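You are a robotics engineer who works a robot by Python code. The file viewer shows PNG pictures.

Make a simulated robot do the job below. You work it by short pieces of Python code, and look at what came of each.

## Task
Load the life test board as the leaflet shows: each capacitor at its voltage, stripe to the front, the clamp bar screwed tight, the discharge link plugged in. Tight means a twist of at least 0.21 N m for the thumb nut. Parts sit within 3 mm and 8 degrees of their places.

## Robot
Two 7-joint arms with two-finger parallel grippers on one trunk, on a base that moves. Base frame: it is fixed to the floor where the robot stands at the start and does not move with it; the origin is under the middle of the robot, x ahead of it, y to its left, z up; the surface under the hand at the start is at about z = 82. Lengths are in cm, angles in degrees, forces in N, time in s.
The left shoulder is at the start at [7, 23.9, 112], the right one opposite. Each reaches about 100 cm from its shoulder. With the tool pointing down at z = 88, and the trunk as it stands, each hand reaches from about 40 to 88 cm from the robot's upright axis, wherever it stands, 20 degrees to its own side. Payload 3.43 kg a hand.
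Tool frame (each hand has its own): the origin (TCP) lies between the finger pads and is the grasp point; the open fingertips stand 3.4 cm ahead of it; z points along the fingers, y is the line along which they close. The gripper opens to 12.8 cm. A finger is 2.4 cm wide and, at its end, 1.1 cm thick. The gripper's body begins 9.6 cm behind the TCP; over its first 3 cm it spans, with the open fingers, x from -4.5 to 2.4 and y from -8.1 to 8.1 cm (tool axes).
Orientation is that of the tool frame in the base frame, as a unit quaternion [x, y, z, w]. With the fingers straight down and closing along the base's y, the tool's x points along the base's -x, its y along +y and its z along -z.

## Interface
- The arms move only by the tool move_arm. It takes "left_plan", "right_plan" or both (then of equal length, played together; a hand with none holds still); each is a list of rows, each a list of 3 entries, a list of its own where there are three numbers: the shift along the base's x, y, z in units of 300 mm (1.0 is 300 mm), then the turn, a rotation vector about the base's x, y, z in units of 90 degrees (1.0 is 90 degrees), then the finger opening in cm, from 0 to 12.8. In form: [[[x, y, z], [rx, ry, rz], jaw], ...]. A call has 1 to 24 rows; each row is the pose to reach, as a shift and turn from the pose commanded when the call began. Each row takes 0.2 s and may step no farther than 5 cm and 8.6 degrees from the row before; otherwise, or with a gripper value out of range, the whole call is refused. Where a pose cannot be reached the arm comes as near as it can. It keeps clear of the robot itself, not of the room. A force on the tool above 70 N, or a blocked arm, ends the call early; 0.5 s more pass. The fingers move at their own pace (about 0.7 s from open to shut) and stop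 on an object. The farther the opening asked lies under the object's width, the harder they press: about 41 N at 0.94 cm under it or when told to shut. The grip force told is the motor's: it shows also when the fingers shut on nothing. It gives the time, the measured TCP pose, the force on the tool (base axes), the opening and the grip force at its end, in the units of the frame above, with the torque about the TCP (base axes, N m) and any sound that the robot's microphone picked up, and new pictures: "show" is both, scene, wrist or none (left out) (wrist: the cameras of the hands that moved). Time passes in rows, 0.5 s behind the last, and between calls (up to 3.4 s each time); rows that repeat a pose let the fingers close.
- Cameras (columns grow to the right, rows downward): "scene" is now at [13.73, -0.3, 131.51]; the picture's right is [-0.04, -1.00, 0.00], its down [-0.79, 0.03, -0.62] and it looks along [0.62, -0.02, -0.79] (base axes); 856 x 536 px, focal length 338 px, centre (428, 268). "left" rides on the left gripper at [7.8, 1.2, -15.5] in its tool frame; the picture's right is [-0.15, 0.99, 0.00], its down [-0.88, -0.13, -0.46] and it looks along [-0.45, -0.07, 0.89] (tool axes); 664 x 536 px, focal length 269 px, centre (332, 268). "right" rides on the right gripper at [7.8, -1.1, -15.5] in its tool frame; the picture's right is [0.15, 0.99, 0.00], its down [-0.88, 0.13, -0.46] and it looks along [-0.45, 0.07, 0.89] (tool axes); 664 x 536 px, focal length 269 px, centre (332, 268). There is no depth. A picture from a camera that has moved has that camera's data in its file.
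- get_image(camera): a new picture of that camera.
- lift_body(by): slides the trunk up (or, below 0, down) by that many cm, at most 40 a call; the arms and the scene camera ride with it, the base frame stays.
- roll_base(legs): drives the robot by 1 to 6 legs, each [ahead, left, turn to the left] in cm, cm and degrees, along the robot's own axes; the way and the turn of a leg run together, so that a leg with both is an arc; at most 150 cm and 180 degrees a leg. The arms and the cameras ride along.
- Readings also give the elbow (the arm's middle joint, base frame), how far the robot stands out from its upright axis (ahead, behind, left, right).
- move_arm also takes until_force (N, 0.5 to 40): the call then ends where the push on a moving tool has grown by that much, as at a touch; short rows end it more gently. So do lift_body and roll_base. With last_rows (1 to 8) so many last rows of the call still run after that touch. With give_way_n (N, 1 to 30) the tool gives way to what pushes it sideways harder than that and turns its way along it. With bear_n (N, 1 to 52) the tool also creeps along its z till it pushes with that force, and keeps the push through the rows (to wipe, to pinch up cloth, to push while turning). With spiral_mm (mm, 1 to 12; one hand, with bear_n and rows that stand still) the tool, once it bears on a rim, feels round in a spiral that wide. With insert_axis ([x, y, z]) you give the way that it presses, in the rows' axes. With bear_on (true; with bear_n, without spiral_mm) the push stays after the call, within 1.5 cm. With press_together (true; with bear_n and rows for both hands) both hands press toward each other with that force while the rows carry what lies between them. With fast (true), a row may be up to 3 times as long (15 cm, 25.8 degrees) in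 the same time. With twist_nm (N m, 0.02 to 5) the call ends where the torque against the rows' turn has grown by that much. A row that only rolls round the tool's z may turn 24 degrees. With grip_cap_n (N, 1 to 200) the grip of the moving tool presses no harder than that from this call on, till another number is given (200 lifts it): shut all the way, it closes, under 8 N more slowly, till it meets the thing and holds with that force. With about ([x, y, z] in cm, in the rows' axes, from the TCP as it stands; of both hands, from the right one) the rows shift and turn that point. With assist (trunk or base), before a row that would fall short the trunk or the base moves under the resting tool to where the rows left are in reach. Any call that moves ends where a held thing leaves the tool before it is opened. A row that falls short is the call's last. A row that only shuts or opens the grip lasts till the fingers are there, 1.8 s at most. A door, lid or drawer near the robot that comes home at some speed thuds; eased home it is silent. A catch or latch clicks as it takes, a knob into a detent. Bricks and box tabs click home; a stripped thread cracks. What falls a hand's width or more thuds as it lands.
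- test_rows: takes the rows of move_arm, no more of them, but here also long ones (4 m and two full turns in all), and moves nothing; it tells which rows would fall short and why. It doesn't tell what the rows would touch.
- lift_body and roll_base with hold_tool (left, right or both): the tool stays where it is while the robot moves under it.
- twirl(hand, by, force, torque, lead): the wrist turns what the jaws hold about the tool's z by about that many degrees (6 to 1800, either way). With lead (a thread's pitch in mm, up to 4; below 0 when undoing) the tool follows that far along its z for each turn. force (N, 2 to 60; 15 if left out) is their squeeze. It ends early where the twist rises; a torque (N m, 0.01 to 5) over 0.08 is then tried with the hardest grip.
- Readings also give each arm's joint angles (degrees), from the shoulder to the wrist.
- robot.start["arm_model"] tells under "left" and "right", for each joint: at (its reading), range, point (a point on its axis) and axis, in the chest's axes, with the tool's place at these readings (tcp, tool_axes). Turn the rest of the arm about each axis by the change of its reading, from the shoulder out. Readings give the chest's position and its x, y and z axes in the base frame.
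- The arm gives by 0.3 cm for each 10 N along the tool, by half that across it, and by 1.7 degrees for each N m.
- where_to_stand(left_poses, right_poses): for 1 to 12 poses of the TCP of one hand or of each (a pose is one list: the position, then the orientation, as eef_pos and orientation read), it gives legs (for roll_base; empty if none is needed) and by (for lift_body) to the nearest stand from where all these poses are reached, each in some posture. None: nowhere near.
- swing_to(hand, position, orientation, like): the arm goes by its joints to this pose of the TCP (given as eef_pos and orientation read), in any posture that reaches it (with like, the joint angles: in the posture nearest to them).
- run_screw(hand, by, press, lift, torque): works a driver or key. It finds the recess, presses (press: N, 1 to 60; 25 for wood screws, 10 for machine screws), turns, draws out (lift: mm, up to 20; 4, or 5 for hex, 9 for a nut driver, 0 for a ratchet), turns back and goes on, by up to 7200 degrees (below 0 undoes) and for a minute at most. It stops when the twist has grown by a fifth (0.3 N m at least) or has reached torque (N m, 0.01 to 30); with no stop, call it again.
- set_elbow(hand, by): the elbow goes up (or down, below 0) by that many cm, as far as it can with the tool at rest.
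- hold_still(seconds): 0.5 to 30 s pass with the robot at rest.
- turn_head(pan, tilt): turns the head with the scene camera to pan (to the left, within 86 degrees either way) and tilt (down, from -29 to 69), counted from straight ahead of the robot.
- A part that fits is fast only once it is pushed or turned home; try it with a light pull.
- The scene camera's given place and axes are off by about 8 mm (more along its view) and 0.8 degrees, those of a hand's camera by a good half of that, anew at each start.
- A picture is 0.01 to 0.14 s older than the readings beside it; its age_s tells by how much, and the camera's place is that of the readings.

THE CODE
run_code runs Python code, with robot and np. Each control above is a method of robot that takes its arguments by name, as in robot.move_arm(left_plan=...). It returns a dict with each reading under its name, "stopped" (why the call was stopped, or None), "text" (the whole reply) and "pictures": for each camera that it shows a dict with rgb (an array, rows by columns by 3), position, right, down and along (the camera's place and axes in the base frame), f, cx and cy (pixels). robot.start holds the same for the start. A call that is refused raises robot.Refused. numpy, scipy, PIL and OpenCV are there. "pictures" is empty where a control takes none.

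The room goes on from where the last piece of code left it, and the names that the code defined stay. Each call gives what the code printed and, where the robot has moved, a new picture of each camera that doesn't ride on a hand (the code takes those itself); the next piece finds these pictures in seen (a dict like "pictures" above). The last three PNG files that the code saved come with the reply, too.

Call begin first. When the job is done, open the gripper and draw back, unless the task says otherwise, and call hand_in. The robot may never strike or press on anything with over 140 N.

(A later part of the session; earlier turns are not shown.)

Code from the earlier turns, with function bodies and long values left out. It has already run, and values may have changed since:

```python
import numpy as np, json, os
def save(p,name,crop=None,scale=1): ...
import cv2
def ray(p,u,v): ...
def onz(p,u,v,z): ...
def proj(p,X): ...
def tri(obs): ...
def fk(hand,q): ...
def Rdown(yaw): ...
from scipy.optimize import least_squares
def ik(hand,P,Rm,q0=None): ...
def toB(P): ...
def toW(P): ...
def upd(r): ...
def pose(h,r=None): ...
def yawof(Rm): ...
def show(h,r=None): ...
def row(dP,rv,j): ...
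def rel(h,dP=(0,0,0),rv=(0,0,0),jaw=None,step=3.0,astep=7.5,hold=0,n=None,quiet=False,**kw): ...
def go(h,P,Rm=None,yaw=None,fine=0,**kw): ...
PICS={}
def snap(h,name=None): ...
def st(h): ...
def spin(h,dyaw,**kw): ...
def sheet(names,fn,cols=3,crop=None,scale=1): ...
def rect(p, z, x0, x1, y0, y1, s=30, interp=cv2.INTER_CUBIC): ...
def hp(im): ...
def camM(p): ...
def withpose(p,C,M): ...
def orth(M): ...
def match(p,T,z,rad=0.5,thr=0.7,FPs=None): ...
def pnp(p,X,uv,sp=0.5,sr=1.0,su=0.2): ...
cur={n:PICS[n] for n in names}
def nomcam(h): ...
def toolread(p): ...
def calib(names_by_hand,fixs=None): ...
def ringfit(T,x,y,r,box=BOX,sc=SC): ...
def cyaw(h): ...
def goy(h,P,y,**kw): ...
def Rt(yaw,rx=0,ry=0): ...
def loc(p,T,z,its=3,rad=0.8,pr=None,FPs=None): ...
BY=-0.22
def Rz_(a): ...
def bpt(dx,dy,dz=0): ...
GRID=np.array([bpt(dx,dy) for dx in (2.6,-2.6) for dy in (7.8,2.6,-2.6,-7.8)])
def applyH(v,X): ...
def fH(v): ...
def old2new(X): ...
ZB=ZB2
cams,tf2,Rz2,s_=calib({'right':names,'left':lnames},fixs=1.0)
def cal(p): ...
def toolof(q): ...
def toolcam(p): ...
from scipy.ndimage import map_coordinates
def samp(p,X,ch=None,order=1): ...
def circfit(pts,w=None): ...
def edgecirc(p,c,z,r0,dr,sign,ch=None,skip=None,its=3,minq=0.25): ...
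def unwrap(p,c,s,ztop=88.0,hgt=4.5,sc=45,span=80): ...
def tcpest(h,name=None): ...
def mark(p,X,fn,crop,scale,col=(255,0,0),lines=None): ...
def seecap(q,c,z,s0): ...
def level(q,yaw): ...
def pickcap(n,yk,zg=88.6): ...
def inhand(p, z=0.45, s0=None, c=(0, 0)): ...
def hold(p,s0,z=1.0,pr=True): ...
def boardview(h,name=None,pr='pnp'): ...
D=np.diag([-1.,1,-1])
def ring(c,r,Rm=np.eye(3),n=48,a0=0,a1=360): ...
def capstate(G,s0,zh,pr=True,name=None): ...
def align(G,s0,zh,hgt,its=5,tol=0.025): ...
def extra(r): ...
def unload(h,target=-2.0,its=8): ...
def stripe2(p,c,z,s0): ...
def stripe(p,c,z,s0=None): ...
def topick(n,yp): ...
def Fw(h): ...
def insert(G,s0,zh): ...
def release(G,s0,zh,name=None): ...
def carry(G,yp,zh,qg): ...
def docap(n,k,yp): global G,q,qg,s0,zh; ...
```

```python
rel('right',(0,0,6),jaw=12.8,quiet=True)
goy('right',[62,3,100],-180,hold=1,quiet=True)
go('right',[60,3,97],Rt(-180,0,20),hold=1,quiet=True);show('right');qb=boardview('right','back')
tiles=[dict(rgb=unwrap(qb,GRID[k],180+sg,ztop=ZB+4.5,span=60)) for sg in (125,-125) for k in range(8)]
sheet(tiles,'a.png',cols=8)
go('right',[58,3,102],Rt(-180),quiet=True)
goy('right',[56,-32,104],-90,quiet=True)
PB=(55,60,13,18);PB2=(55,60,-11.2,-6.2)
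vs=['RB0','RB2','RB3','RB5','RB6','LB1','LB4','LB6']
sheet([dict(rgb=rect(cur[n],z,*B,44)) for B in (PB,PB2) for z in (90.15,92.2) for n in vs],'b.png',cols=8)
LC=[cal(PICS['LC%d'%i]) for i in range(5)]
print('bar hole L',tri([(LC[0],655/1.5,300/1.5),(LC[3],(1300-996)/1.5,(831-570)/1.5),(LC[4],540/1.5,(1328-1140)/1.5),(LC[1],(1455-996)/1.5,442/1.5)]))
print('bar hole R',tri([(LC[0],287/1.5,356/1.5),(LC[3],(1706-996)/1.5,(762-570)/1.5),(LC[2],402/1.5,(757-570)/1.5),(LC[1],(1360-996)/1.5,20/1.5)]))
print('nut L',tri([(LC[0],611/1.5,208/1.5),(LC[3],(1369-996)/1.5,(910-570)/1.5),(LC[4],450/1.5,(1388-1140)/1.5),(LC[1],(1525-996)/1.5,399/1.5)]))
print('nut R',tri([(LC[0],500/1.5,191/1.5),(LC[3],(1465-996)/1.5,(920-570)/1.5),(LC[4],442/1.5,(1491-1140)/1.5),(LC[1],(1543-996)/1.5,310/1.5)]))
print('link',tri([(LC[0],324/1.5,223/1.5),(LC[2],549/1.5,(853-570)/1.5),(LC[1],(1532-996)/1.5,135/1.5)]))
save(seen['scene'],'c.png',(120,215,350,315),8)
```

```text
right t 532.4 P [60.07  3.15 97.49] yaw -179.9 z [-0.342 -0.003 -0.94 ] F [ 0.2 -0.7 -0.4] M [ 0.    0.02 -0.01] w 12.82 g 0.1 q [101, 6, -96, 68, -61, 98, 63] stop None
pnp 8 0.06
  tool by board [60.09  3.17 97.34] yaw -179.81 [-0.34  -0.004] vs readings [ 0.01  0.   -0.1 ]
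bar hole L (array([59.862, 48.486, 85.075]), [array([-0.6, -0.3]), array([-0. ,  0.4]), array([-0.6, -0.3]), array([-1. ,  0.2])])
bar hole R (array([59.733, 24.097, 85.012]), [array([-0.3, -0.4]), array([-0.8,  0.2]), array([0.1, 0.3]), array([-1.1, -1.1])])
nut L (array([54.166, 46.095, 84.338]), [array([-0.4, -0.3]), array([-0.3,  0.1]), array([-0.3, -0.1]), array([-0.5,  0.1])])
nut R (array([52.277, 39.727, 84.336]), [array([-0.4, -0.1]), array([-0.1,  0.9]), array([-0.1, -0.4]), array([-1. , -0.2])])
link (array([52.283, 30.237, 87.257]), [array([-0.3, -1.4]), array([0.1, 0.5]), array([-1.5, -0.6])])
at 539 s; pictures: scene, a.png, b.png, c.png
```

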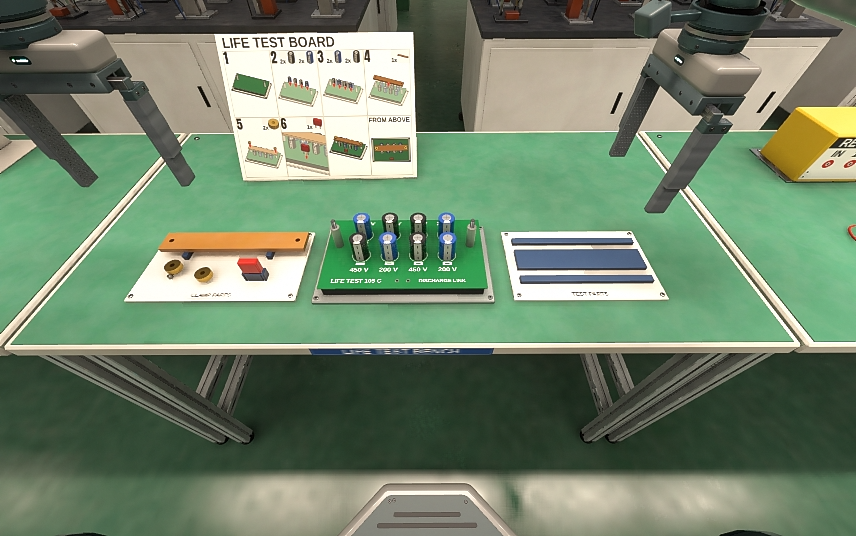

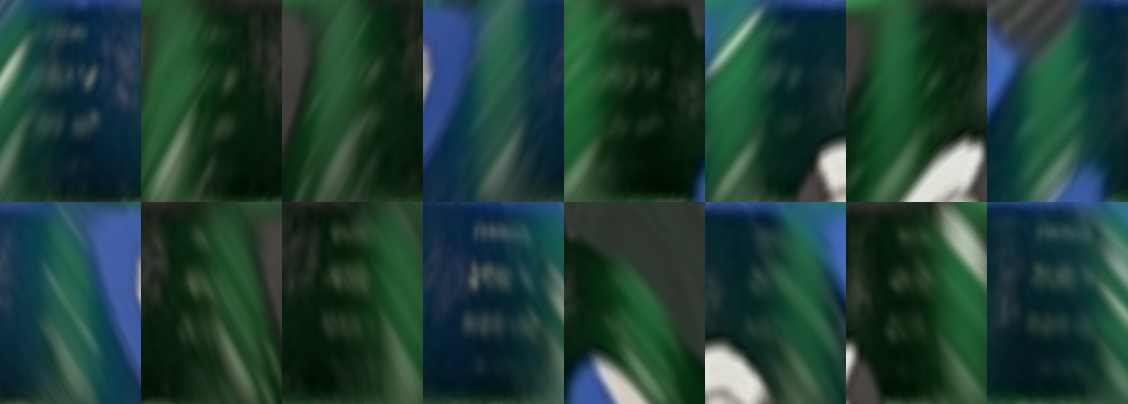

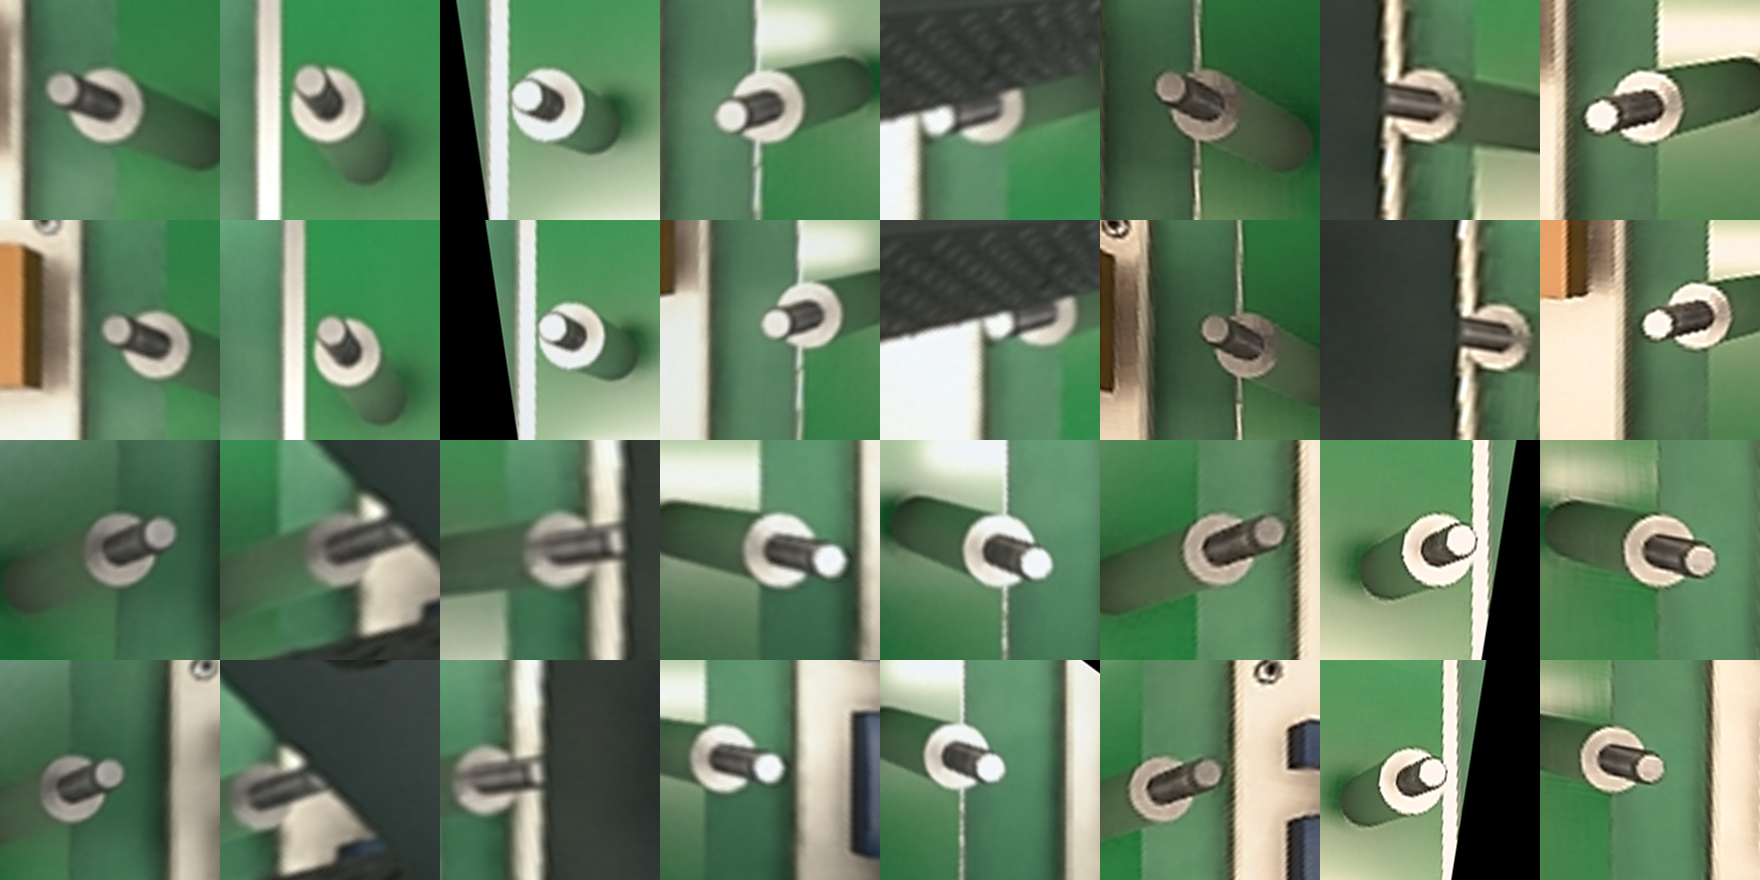

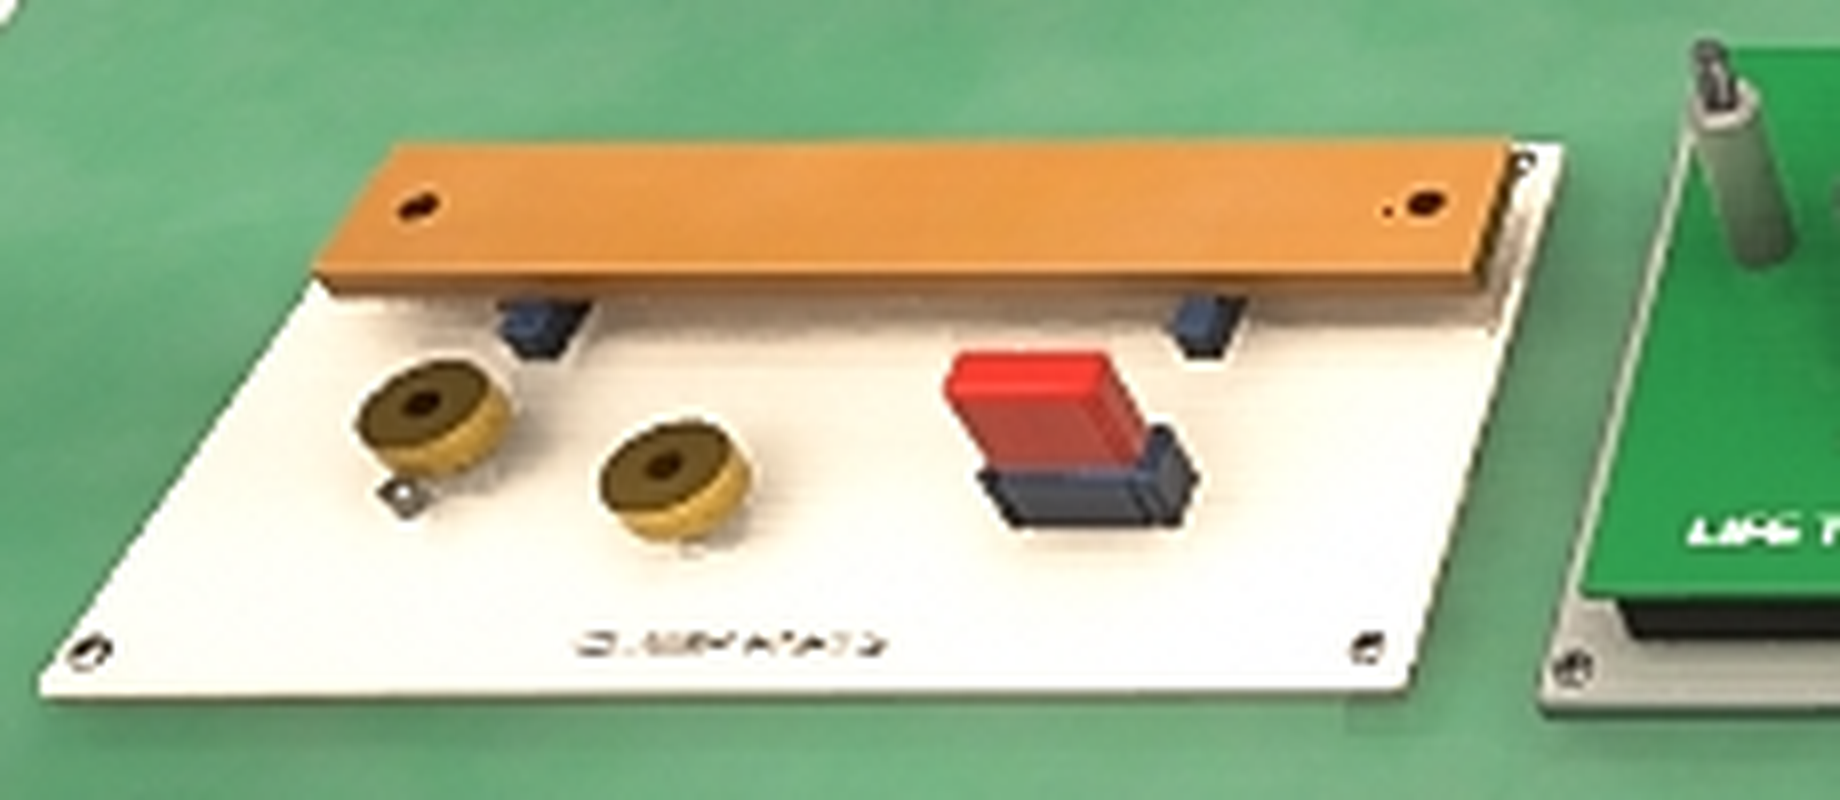

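```python
def rect2world(B,s,u,v,z): return np.array([B[1]-v/s,B[3]-u/s,z])
def tripx(lst): return tri([(p,*proj(p,X)) for p,X in lst])
print('studL',tripx([(cur[n],rect2world(PB,44,u-220*i,v-220,92.2)) for i,(n,(u,v)) in enumerate(zip(vs,[(117,331),(333,331),(553,326),(777,324),(1000,325),(1215,331),(0,0),(1657,324)])) if u]))
print('studR',tripx([(cur[n],rect2world(PB2,44,u-220*i,v-660,92.2)) for i,(n,(u,v)) in enumerate(zip(vs,[(109,774),(0,0),(0,0),(768,768),(990,768),(1206,773),(1431,773),(1650,768)])) if u]))
print('postL',tripx([(cur[n],rect2world(PB,44,u-220*i,v,90.15)) for i,(n,(u,v)) in enumerate(zip(vs,[(106,105),(327,105),(547,105),(767,105),(0,0),(1205,105),(1426,105),(1646,106)])) if u]))
POST=[bpt(0,12.2),bpt(0,-12.2)];print(POST)
sheet([dict(rgb=rect(LC[i],85.05,56,64,20,52,50)) for i in (0,3,1,4)],'a.png',cols=1)
sheet([dict(rgb=rect(LC[i],84.34,49,57,36.5,49.5,50)) for i in (0,3,1,4,2)]+[dict(rgb=rect(LC[i],87.25,48.3,56.3,24,37,50)) for i in (0,1,2,4)],'b.png',cols=3)
save(PICS['R1'],'c.png',(520,140,664,310),7)
```

```text
studL (array([57.581, 15.523, 91.872]), [array([-0.3,  0.3]), array([ 0.2, -0.2]), array([-0.9, -0.1]), array([-0.3,  0.1]), array([-0.4, -0. ]), array([-0.4,  0.4]), array([0.3, 0.1])])
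studR (array([57.494, -8.849, 91.888]), [array([0.1, 0.2]), array([-0.2,  0.1]), array([-0.2,  0.1]), array([-0.4, -0.1]), array([-0.5, -0.5]), array([-0.4,  0.2])])
postL (array([57.606, 15.565, 90.19 ]), [array([-0.,  0.]), array([0.1, 0. ]), array([-0. , -0.2]), array([-0.2,  0.1]), array([-0.4,  0.1]), array([0., 0.]), array([-0. , -0.1])])
[array([57.605, 15.538, 85.65 ]), array([57.512, -8.862, 85.65 ])]
at 539 s; pictures: a.png, b.png, c.png
```

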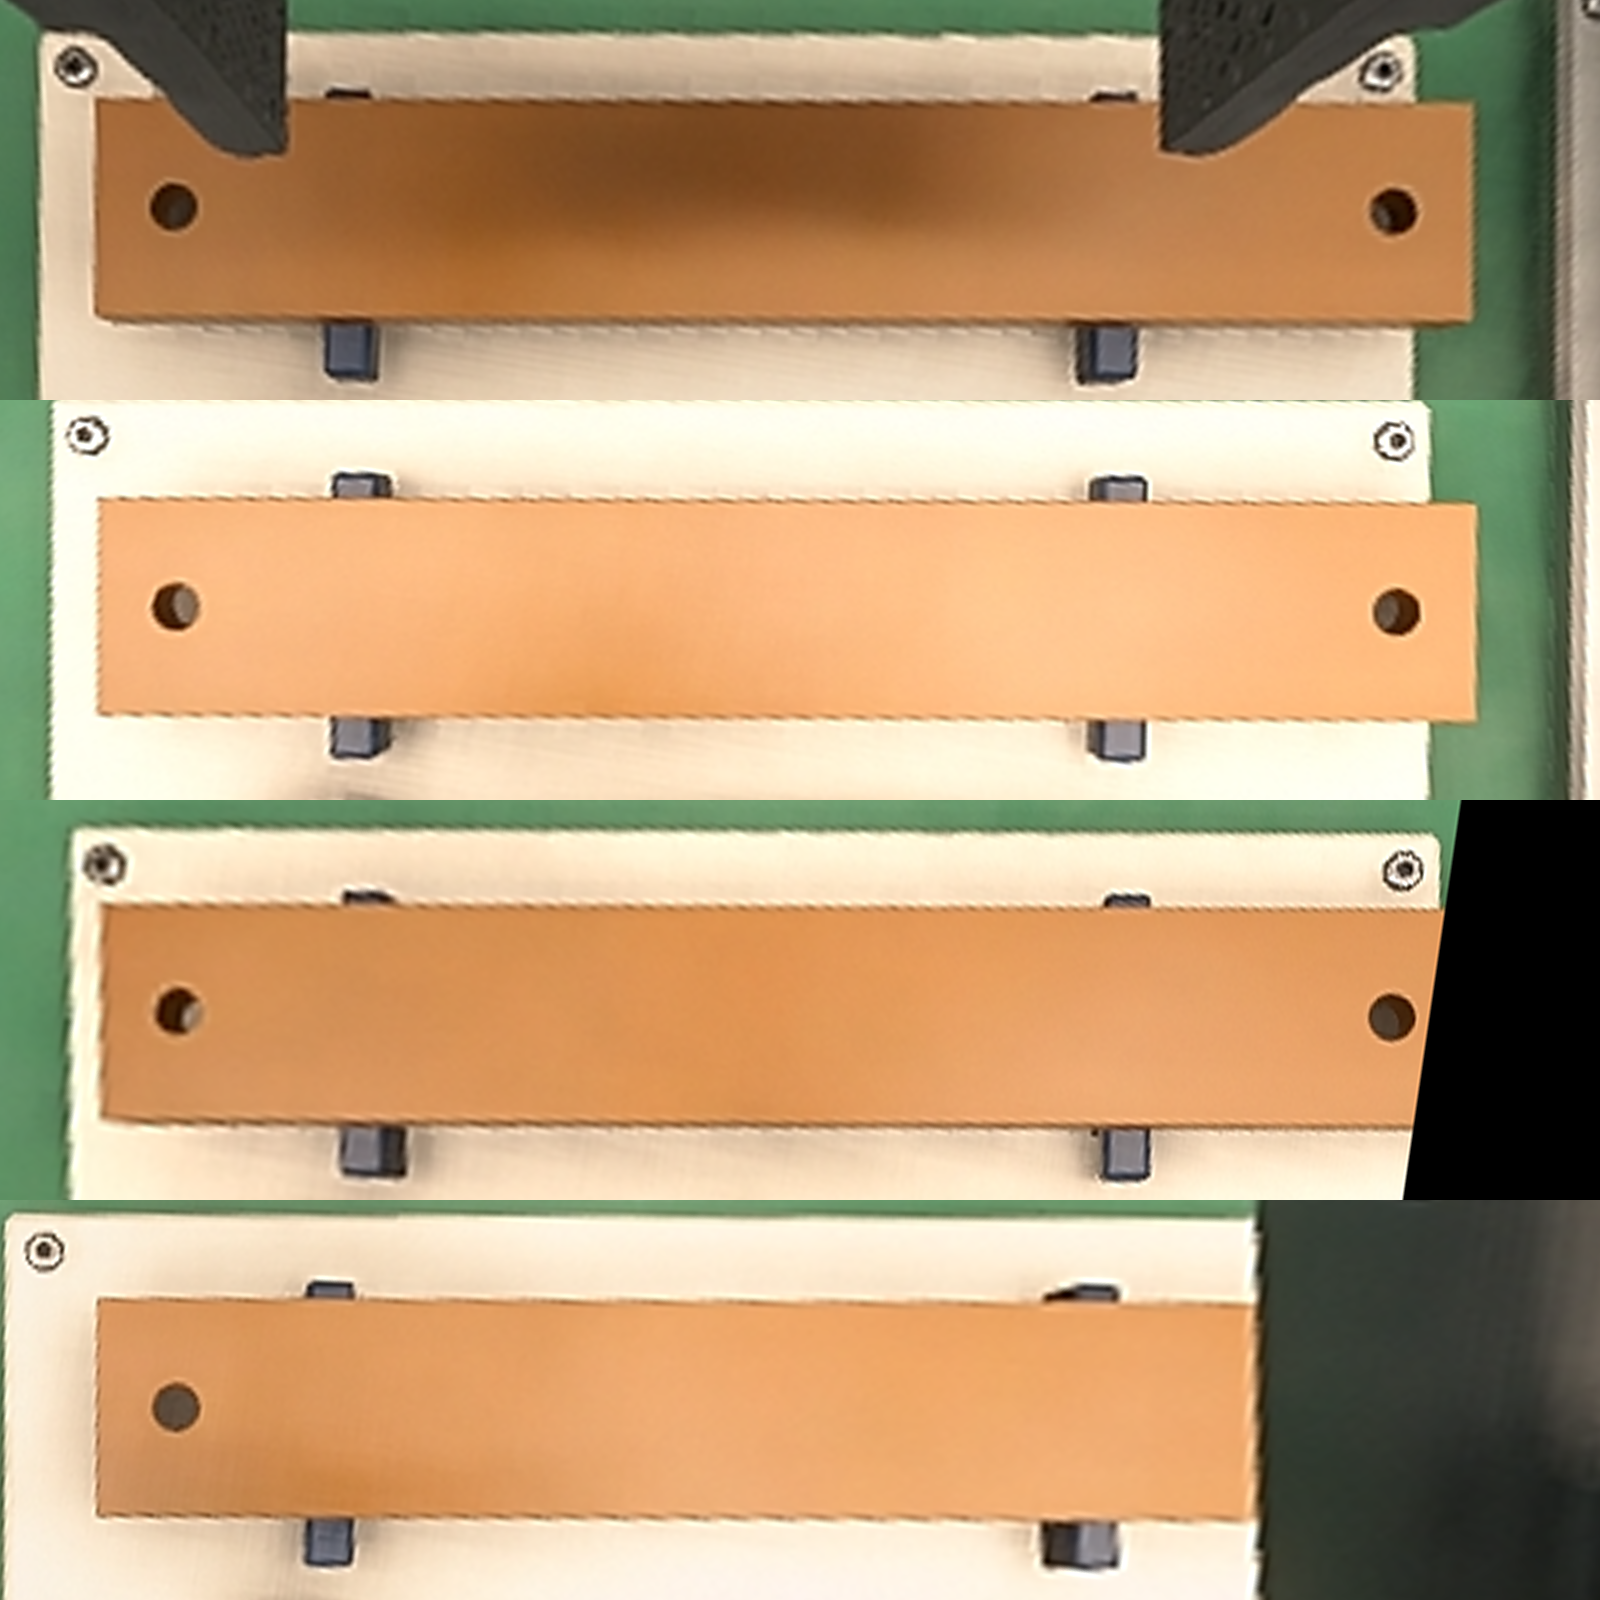

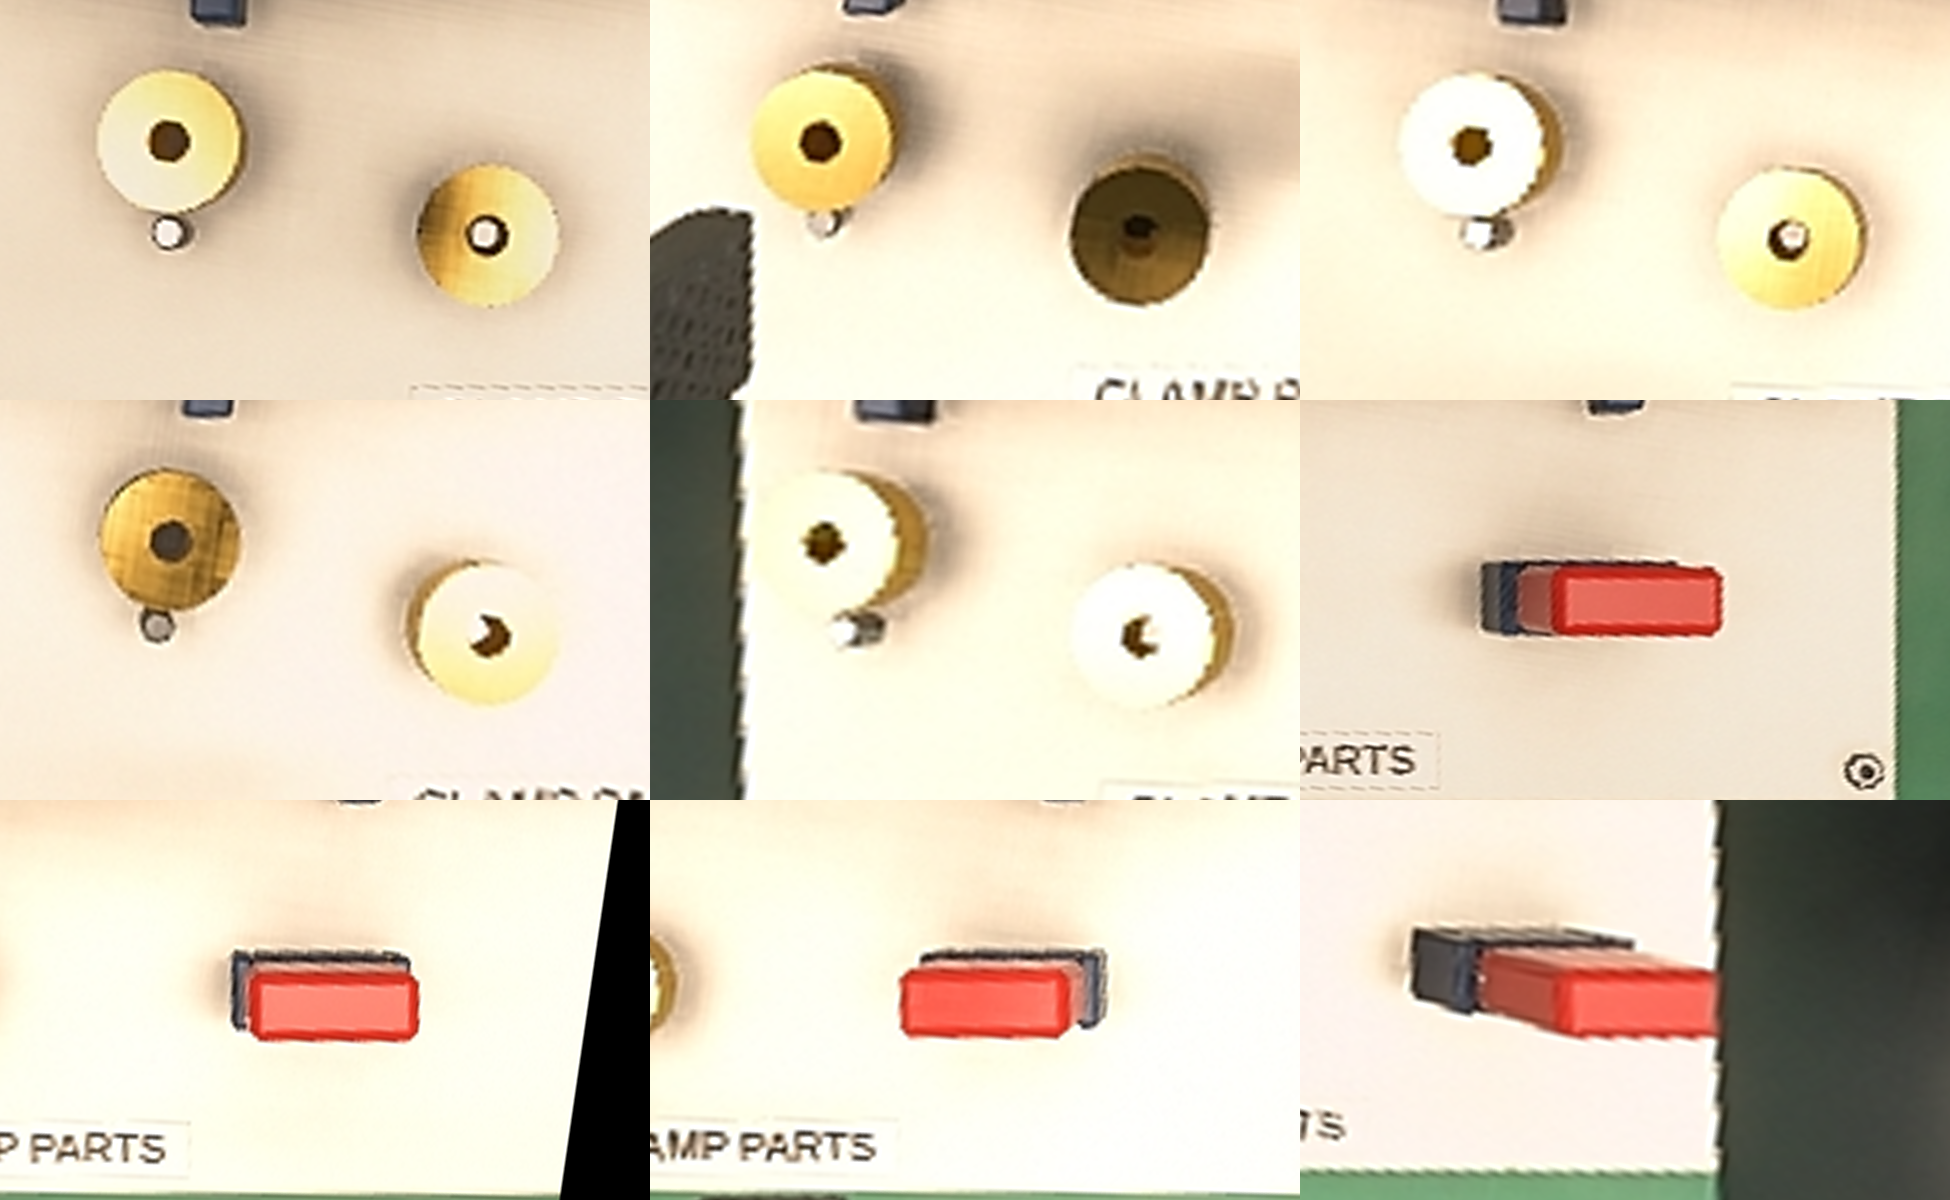

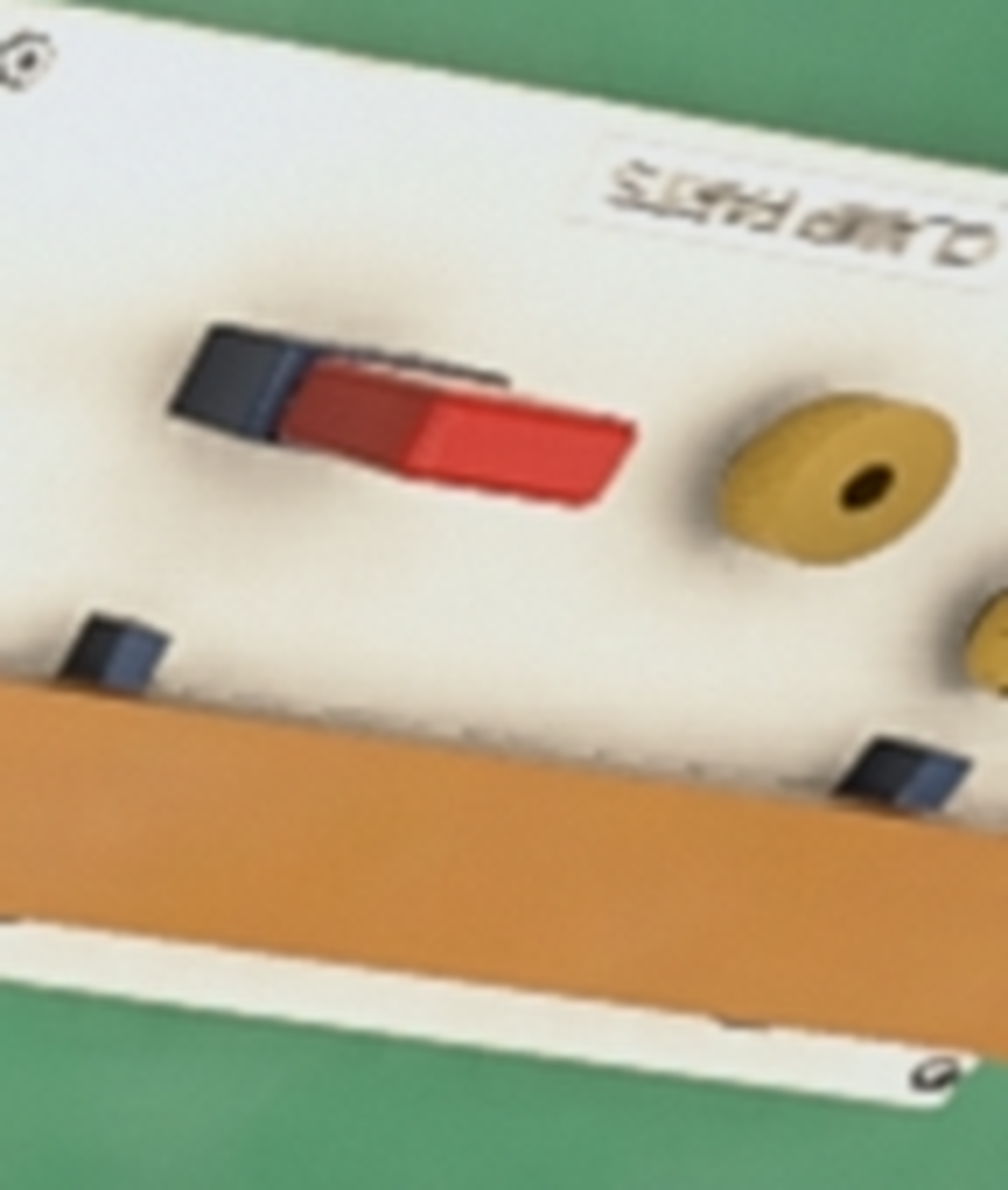

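```python
BAR=np.array([59.8,36.29,85.05])
h='left'
goy(h,[BAR[0],BAR[1],96],270+BY,jaw=2.0,quiet=True);show(h)
go(h,[BAR[0],BAR[1],89.6],yaw=270+BY,step=1.5,hold=1,quiet=True);show(h)
q=tcpest(h);print(q['Pt'])
r=rel(h,(0,0,-1.6),step=0.1,until_force=2.5);show(h)
for i in range(2):
    r=rel(h,(0,0,-0.1),hold=3);show(h);q=tcpest(h);print(q['Pt'])
    if Fw(h)[0][2]>3: break
mark(q,[],'a.png',(132,0,532,360),3)
rel(h,(0,0,1.2),step=0.6);
```

```text
left t 544.3 P [60.   36.21 96.22] yaw -90.0 z [ 0.004  0.002 -1.   ] F [ 0.3  0.3 -0.6] M [ 0.02 -0.05 -0.03] w 2.01 g 0.0 q [121, 52, -123, 100, -74, 80, 132] stop None
left t 545.8 P [59.49 36.58 89.33] yaw -90.3 z [ 0.002  0.003 -1.   ] F [ 1.1 -0.4 -0.1] M [-0.04  0.01  0.03] w 2.01 g 0.1 q [115, 53, -125, 102, -78, 73, 133] stop None
[59.597 36.501 89.407]
   >> stopped in row 14 (left hand): the force on the tool changed by as much as was asked; the commanded pose now lies on the row's line, as far along as the tool got
STOPPED stopped in row 14 (left hand): the force on the tool changed by as much as was asked; the commanded pose now lies on the row's line, as far along as the tool got
left t 549.1 P [59.59 36.4  88.24] yaw -90.3 z [ 0.001  0.002 -1.   ] F [ 0.4 -0.2 -0.3] M [ 0.02 -0.03  0.  ] w 2.01 g 0.0 q [114, 53, -125, 102, -79, 72, 133] stop stopped in row 14 (left hand): the force on the tool changed by as much as was asked; the commanded pose now lies on the row's line, as far along as the tool got
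left t 550.1 P [59.63 36.4  88.24] yaw -90.4 z [ 0.  0. -1.] F [-0.4  0.1  4.5] M [-0.08  0.02 -0.01] w 2.02 g 0.9 q [114, 53, -125, 102, -79, 72, 133] stop None
[59.651 36.333 88.335]
at 551 s; pictures: scene, a.png
```

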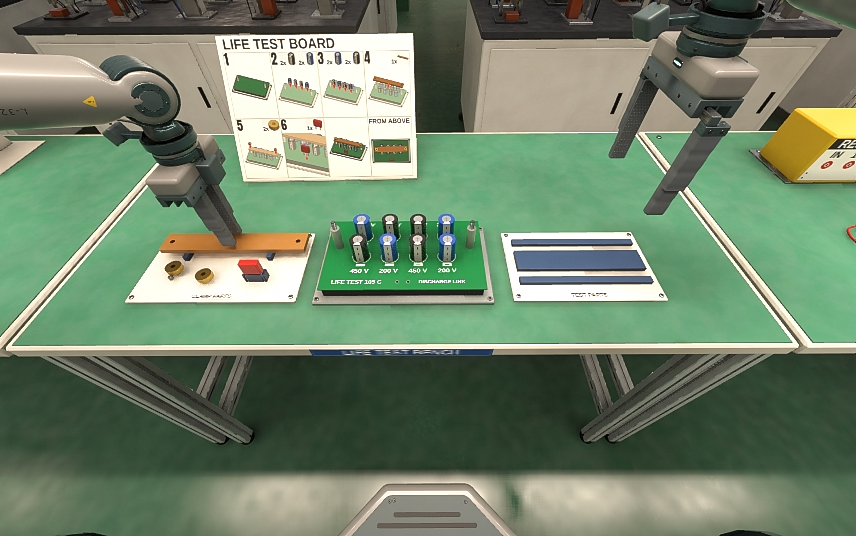

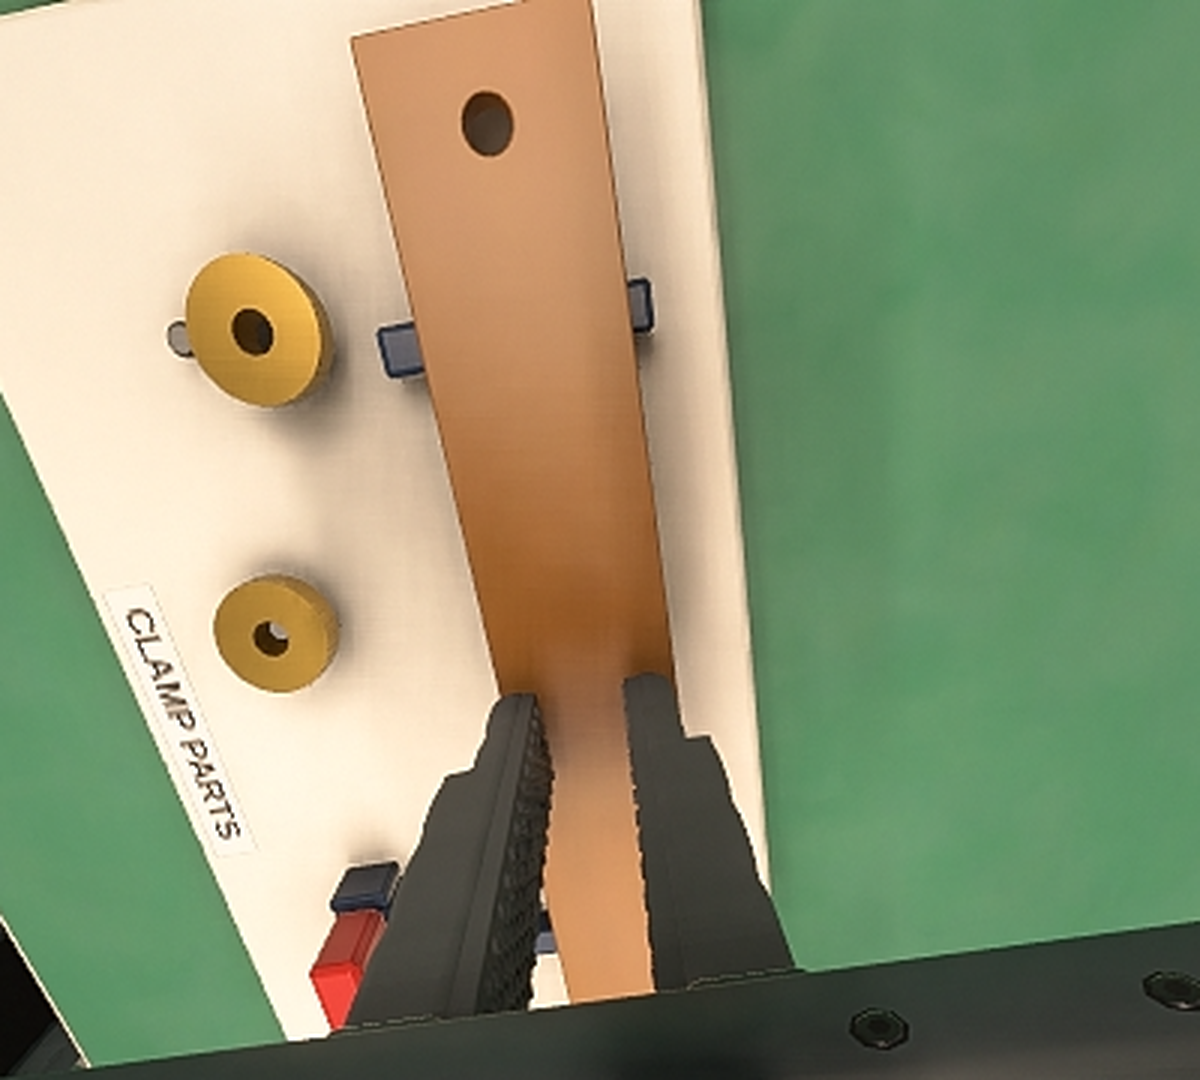

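```python
qtouch=q
def handcam(p):
    cc,M=cams[p['cam']];return withpose(p,D@cc,D@M)   # frame: (-x,y,-z) of the tool
def sampf(p,X,fn,order=3):
    uv=proj(p,X);return map_coordinates(fn(p['rgb'].astype(np.float32)),[uv[...,1],uv[...,0]],order=order,mode='nearest')
def baredges(qq,z,y0=0,xs=np.linspace(-12,-4.5,40),hw=2.18,dr=0.45):
    out=[]
    for sg in (-1,1):
        yy=y0+sg*hw+np.linspace(-dr,dr,91);X=np.stack(np.broadcast_arrays(xs[:,None],yy[None],z),-1)
        g=sampf(qq,X,lambda im:im[...,0]-im[...,2]*0.5-im[...,1]*0.5);d=-sg*np.gradient(g,axis=1)
        d=cv2.GaussianBlur(d,(0,0),sigmaX=3,sigmaY=0.1);ye=yy[d.argmax(1)]
        s=least_squares(lambda v:v[0]+v[1]*(xs+8)-ye,[np.median(ye),0],loss='cauchy',f_scale=0.02);out.append(s.x)
    return np.array(out)
def seebar(p,z=None,pr=True,z0=2.7,y0=0):
    qq=handcam(p);zz=z or z0
    for i in range(1 if z else 3):
        E=baredges(qq,-zz,y0);w=E[1,0]-E[0,0];y0=E[:,0].mean()
        if not z: zz=(zz+qq['position'][2])*BW/w-qq['position'][2]
    v,e=edgecirc(qq,[-12.2,y0],-zz,0.46,0.35,1,ch=0,its=4)
    if pr: print('bar: z %.3f width %.3f edges'%(zz,w),E.round(4).tolist(),'hole',v.round(3),'e %.3f'%e)
    return zz,E,v,w
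BW=seebar(qtouch,3.28)[3]
rel(h,(0,0,0),jaw=5.6,hold=2)
for zt in (3.28+0.6,2.6,2.6,2.6):
    q=tcpest(h);zz,E,v,w=seebar(q,z0=q['Pt'][2]-85.05);sl=E[:,1].mean()
    cen_h=np.array([v[0]+12.2,E[:,0].mean()+8*sl,-zz+zt]);d=q['Rt']@D@cen_h;rv=level(q,yawof(q['Rt']));rv[2]=np.degrees(sl);print(q['Pt'],'d',d,rv)
    if np.linalg.norm(d[:2])<0.1 and abs(d[2])<0.06 and zt<3: break
    r=rel(h,d,rv,step=0.5,hold=2,until_force=5);assert not r['stopped']
show(h)
q=tcpest(h);seebar(q,z0=2.6)
mark(q,[],'a.png',(132,0,532,360),3);
```

```text
bar: z 3.280 width 4.344 edges [[-2.0086, 0.0043], [2.335, 0.0027]] hole [-12.111   0.147   0.48 ] e 0.004
bar: z 4.227 width 4.344 edges [[-2.0179, 0.0053], [2.3266, 0.0028]] hole [-12.18    0.139   0.478] e 0.004
[59.704 36.303 89.321] d [ 0.186 -0.021 -0.348] [-0.115 -0.105  0.232]
bar: z 3.888 width 4.345 edges [[-2.0688, -0.0042], [2.2758, -0.0069]] hole [-12.241   0.127   0.478] e 0.004
[59.844 36.234 89.051] d [ 0.056  0.042 -1.288] [-0.034 -0.133 -0.317]
bar: z 2.691 width 4.344 edges [[-2.2318, 0.0046], [2.1118, 0.0012]] hole [-12.155  -0.068   0.481] e 0.004
[59.814 36.344 87.916] d [-0.037 -0.045 -0.091] [0.297 0.113 0.167]
bar: z 2.663 width 4.342 edges [[-2.227, 0.0019], [2.115, 0.0006]] hole [-12.144  -0.061   0.479] e 0.004
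[59.879 36.338 87.79 ] d [-0.046 -0.056 -0.064] [-0.159  0.19   0.071]
left t 555.8 P [59.77 36.22 87.75] yaw -90.3 z [-0.009  0.004 -1.   ] F [-0.6 -0.2 -0.9] M [-0.03  0.04  0.01] w 5.66 g 0.1 q [113, 52, -124, 101, -79, 72, 133] stop None
bar: z 2.576 width 4.344 edges [[-2.1404, 0.0017], [2.2036, 0.0001]] hole [-12.127   0.027   0.479] e 0.004
at 556 s; pictures: scene, a.png
```

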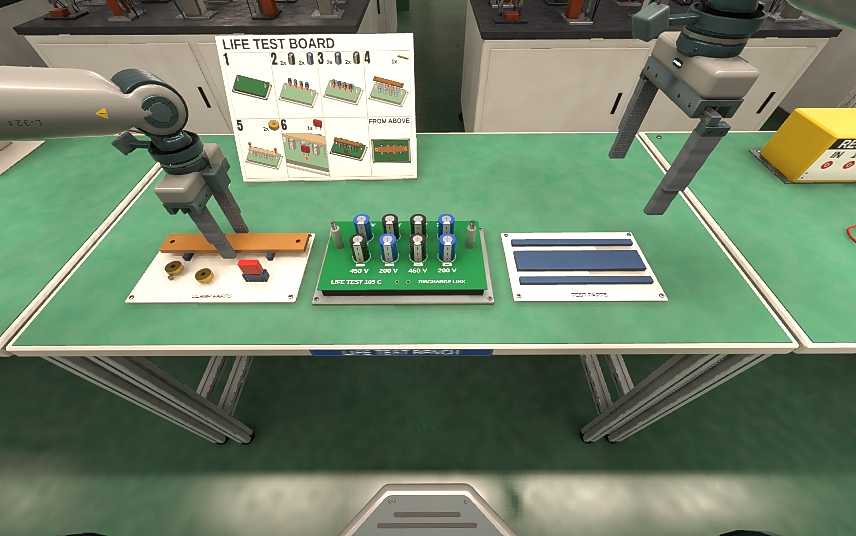

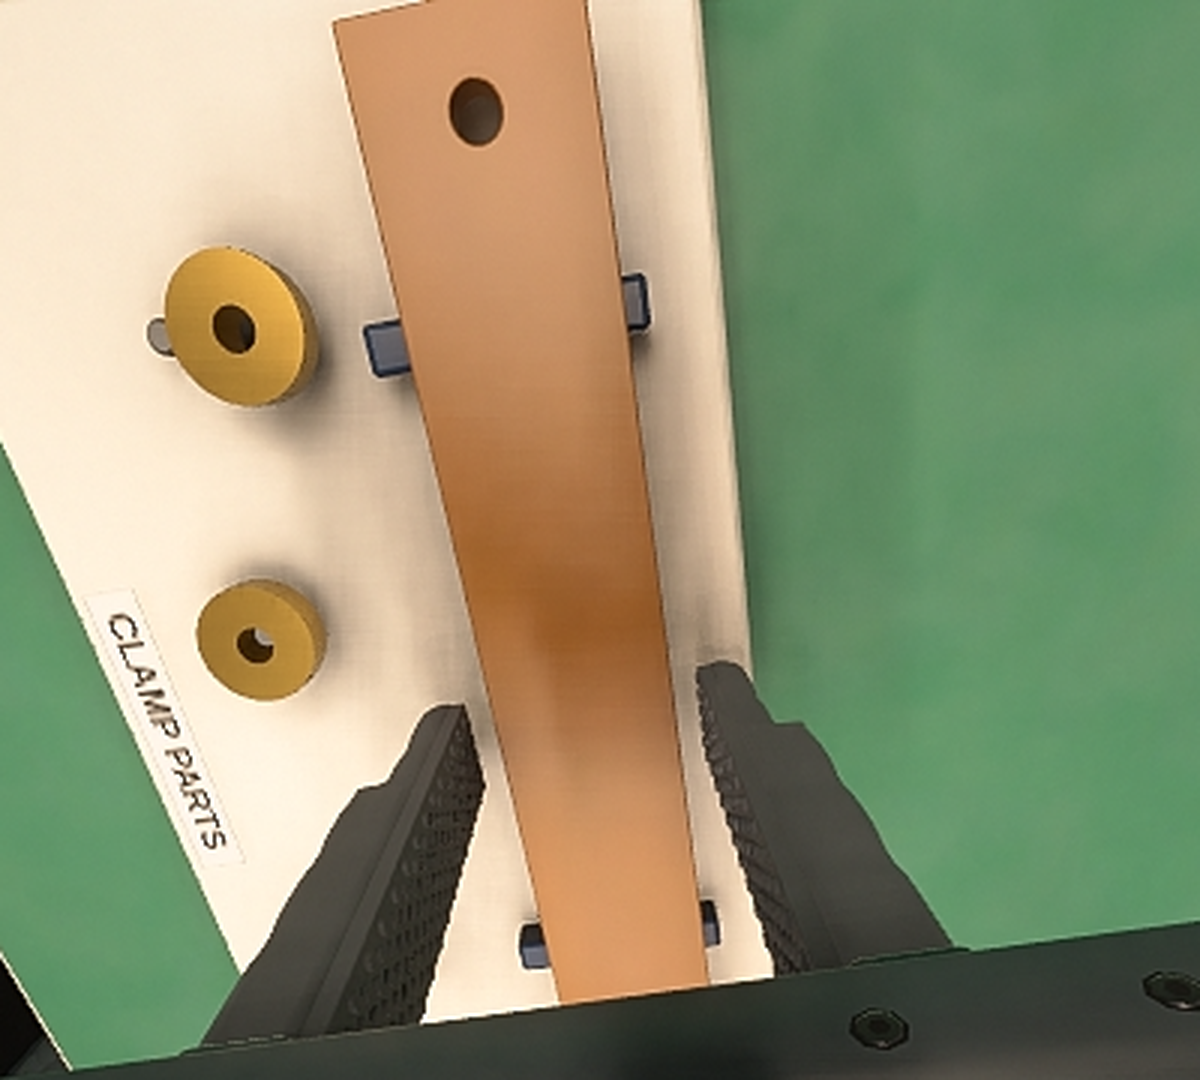

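```python
rel(h,jaw=4.6,hold=2);rel(h,jaw=3.2,hold=5);show(h);seebar(snap(h),z0=2.6)
upd(robot.hold_still(seconds=1.0))
for d in (0.3,0.5,1.0):
    rel(h,(0,0,d),step=0.3,hold=2);show(h);seebar(snap(h),z0=2.6)
q=tcpest(h);mark(q,[],'a.png',(132,0,532,360),3);
```

```text
left t 558.4 P [59.73 36.19 87.77] yaw -90.3 z [-0.002  0.004 -1.   ] F [-0.3 -0.2 -0.1] M [-0.01  0.05  0.02] w 4.34 g 41.0 q [113, 53, -124, 101, -80, 72, 133] stop None
bar: z 2.573 width 4.342 edges [[-2.1713, 0.0028], [2.1705, 0.0007]] hole [-12.161  -0.009   0.479] e 0.004
left t 560.2 P [59.8  36.43 87.89] yaw -90.3 z [-0.     0.003 -1.   ] F [-0.1  0.3 -1. ] M [-0.02 -0.03  0.01] w 4.34 g 41.0 q [113, 53, -124, 102, -80, 72, 133] stop None
bar: z 2.580 width 4.344 edges [[-2.1742, 0.0018], [2.1697, 0.0009]] hole [-12.161  -0.01    0.481] e 0.004
left t 561.6 P [59.71 36.2  88.46] yaw -90.3 z [-0.     0.003 -1.   ] F [-0.5  0.4 -2.6] M [ 0.02  0.01 -0.01] w 4.34 g 41.0 q [113, 53, -124, 102, -79, 73, 133] stop None
bar: z 2.584 width 4.343 edges [[-2.1731, 0.0027], [2.1702, 0.0006]] hole [-12.156  -0.008   0.486] e 0.004
left t 562.9 P [59.69 36.24 89.5 ] yaw -90.3 z [-0.     0.003 -1.   ] F [ 0.8  0.4 -1.2] M [-0.02 -0.04  0.05] w 4.34 g 41.2 q [114, 53, -124, 102, -79, 74, 133] stop None
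bar: z 2.593 width 4.340 edges [[-2.1716, 0.003], [2.1687, 0.0007]] hole [-12.15   -0.006   0.494] e 0.004
at 563 s; pictures: scene, a.png
```

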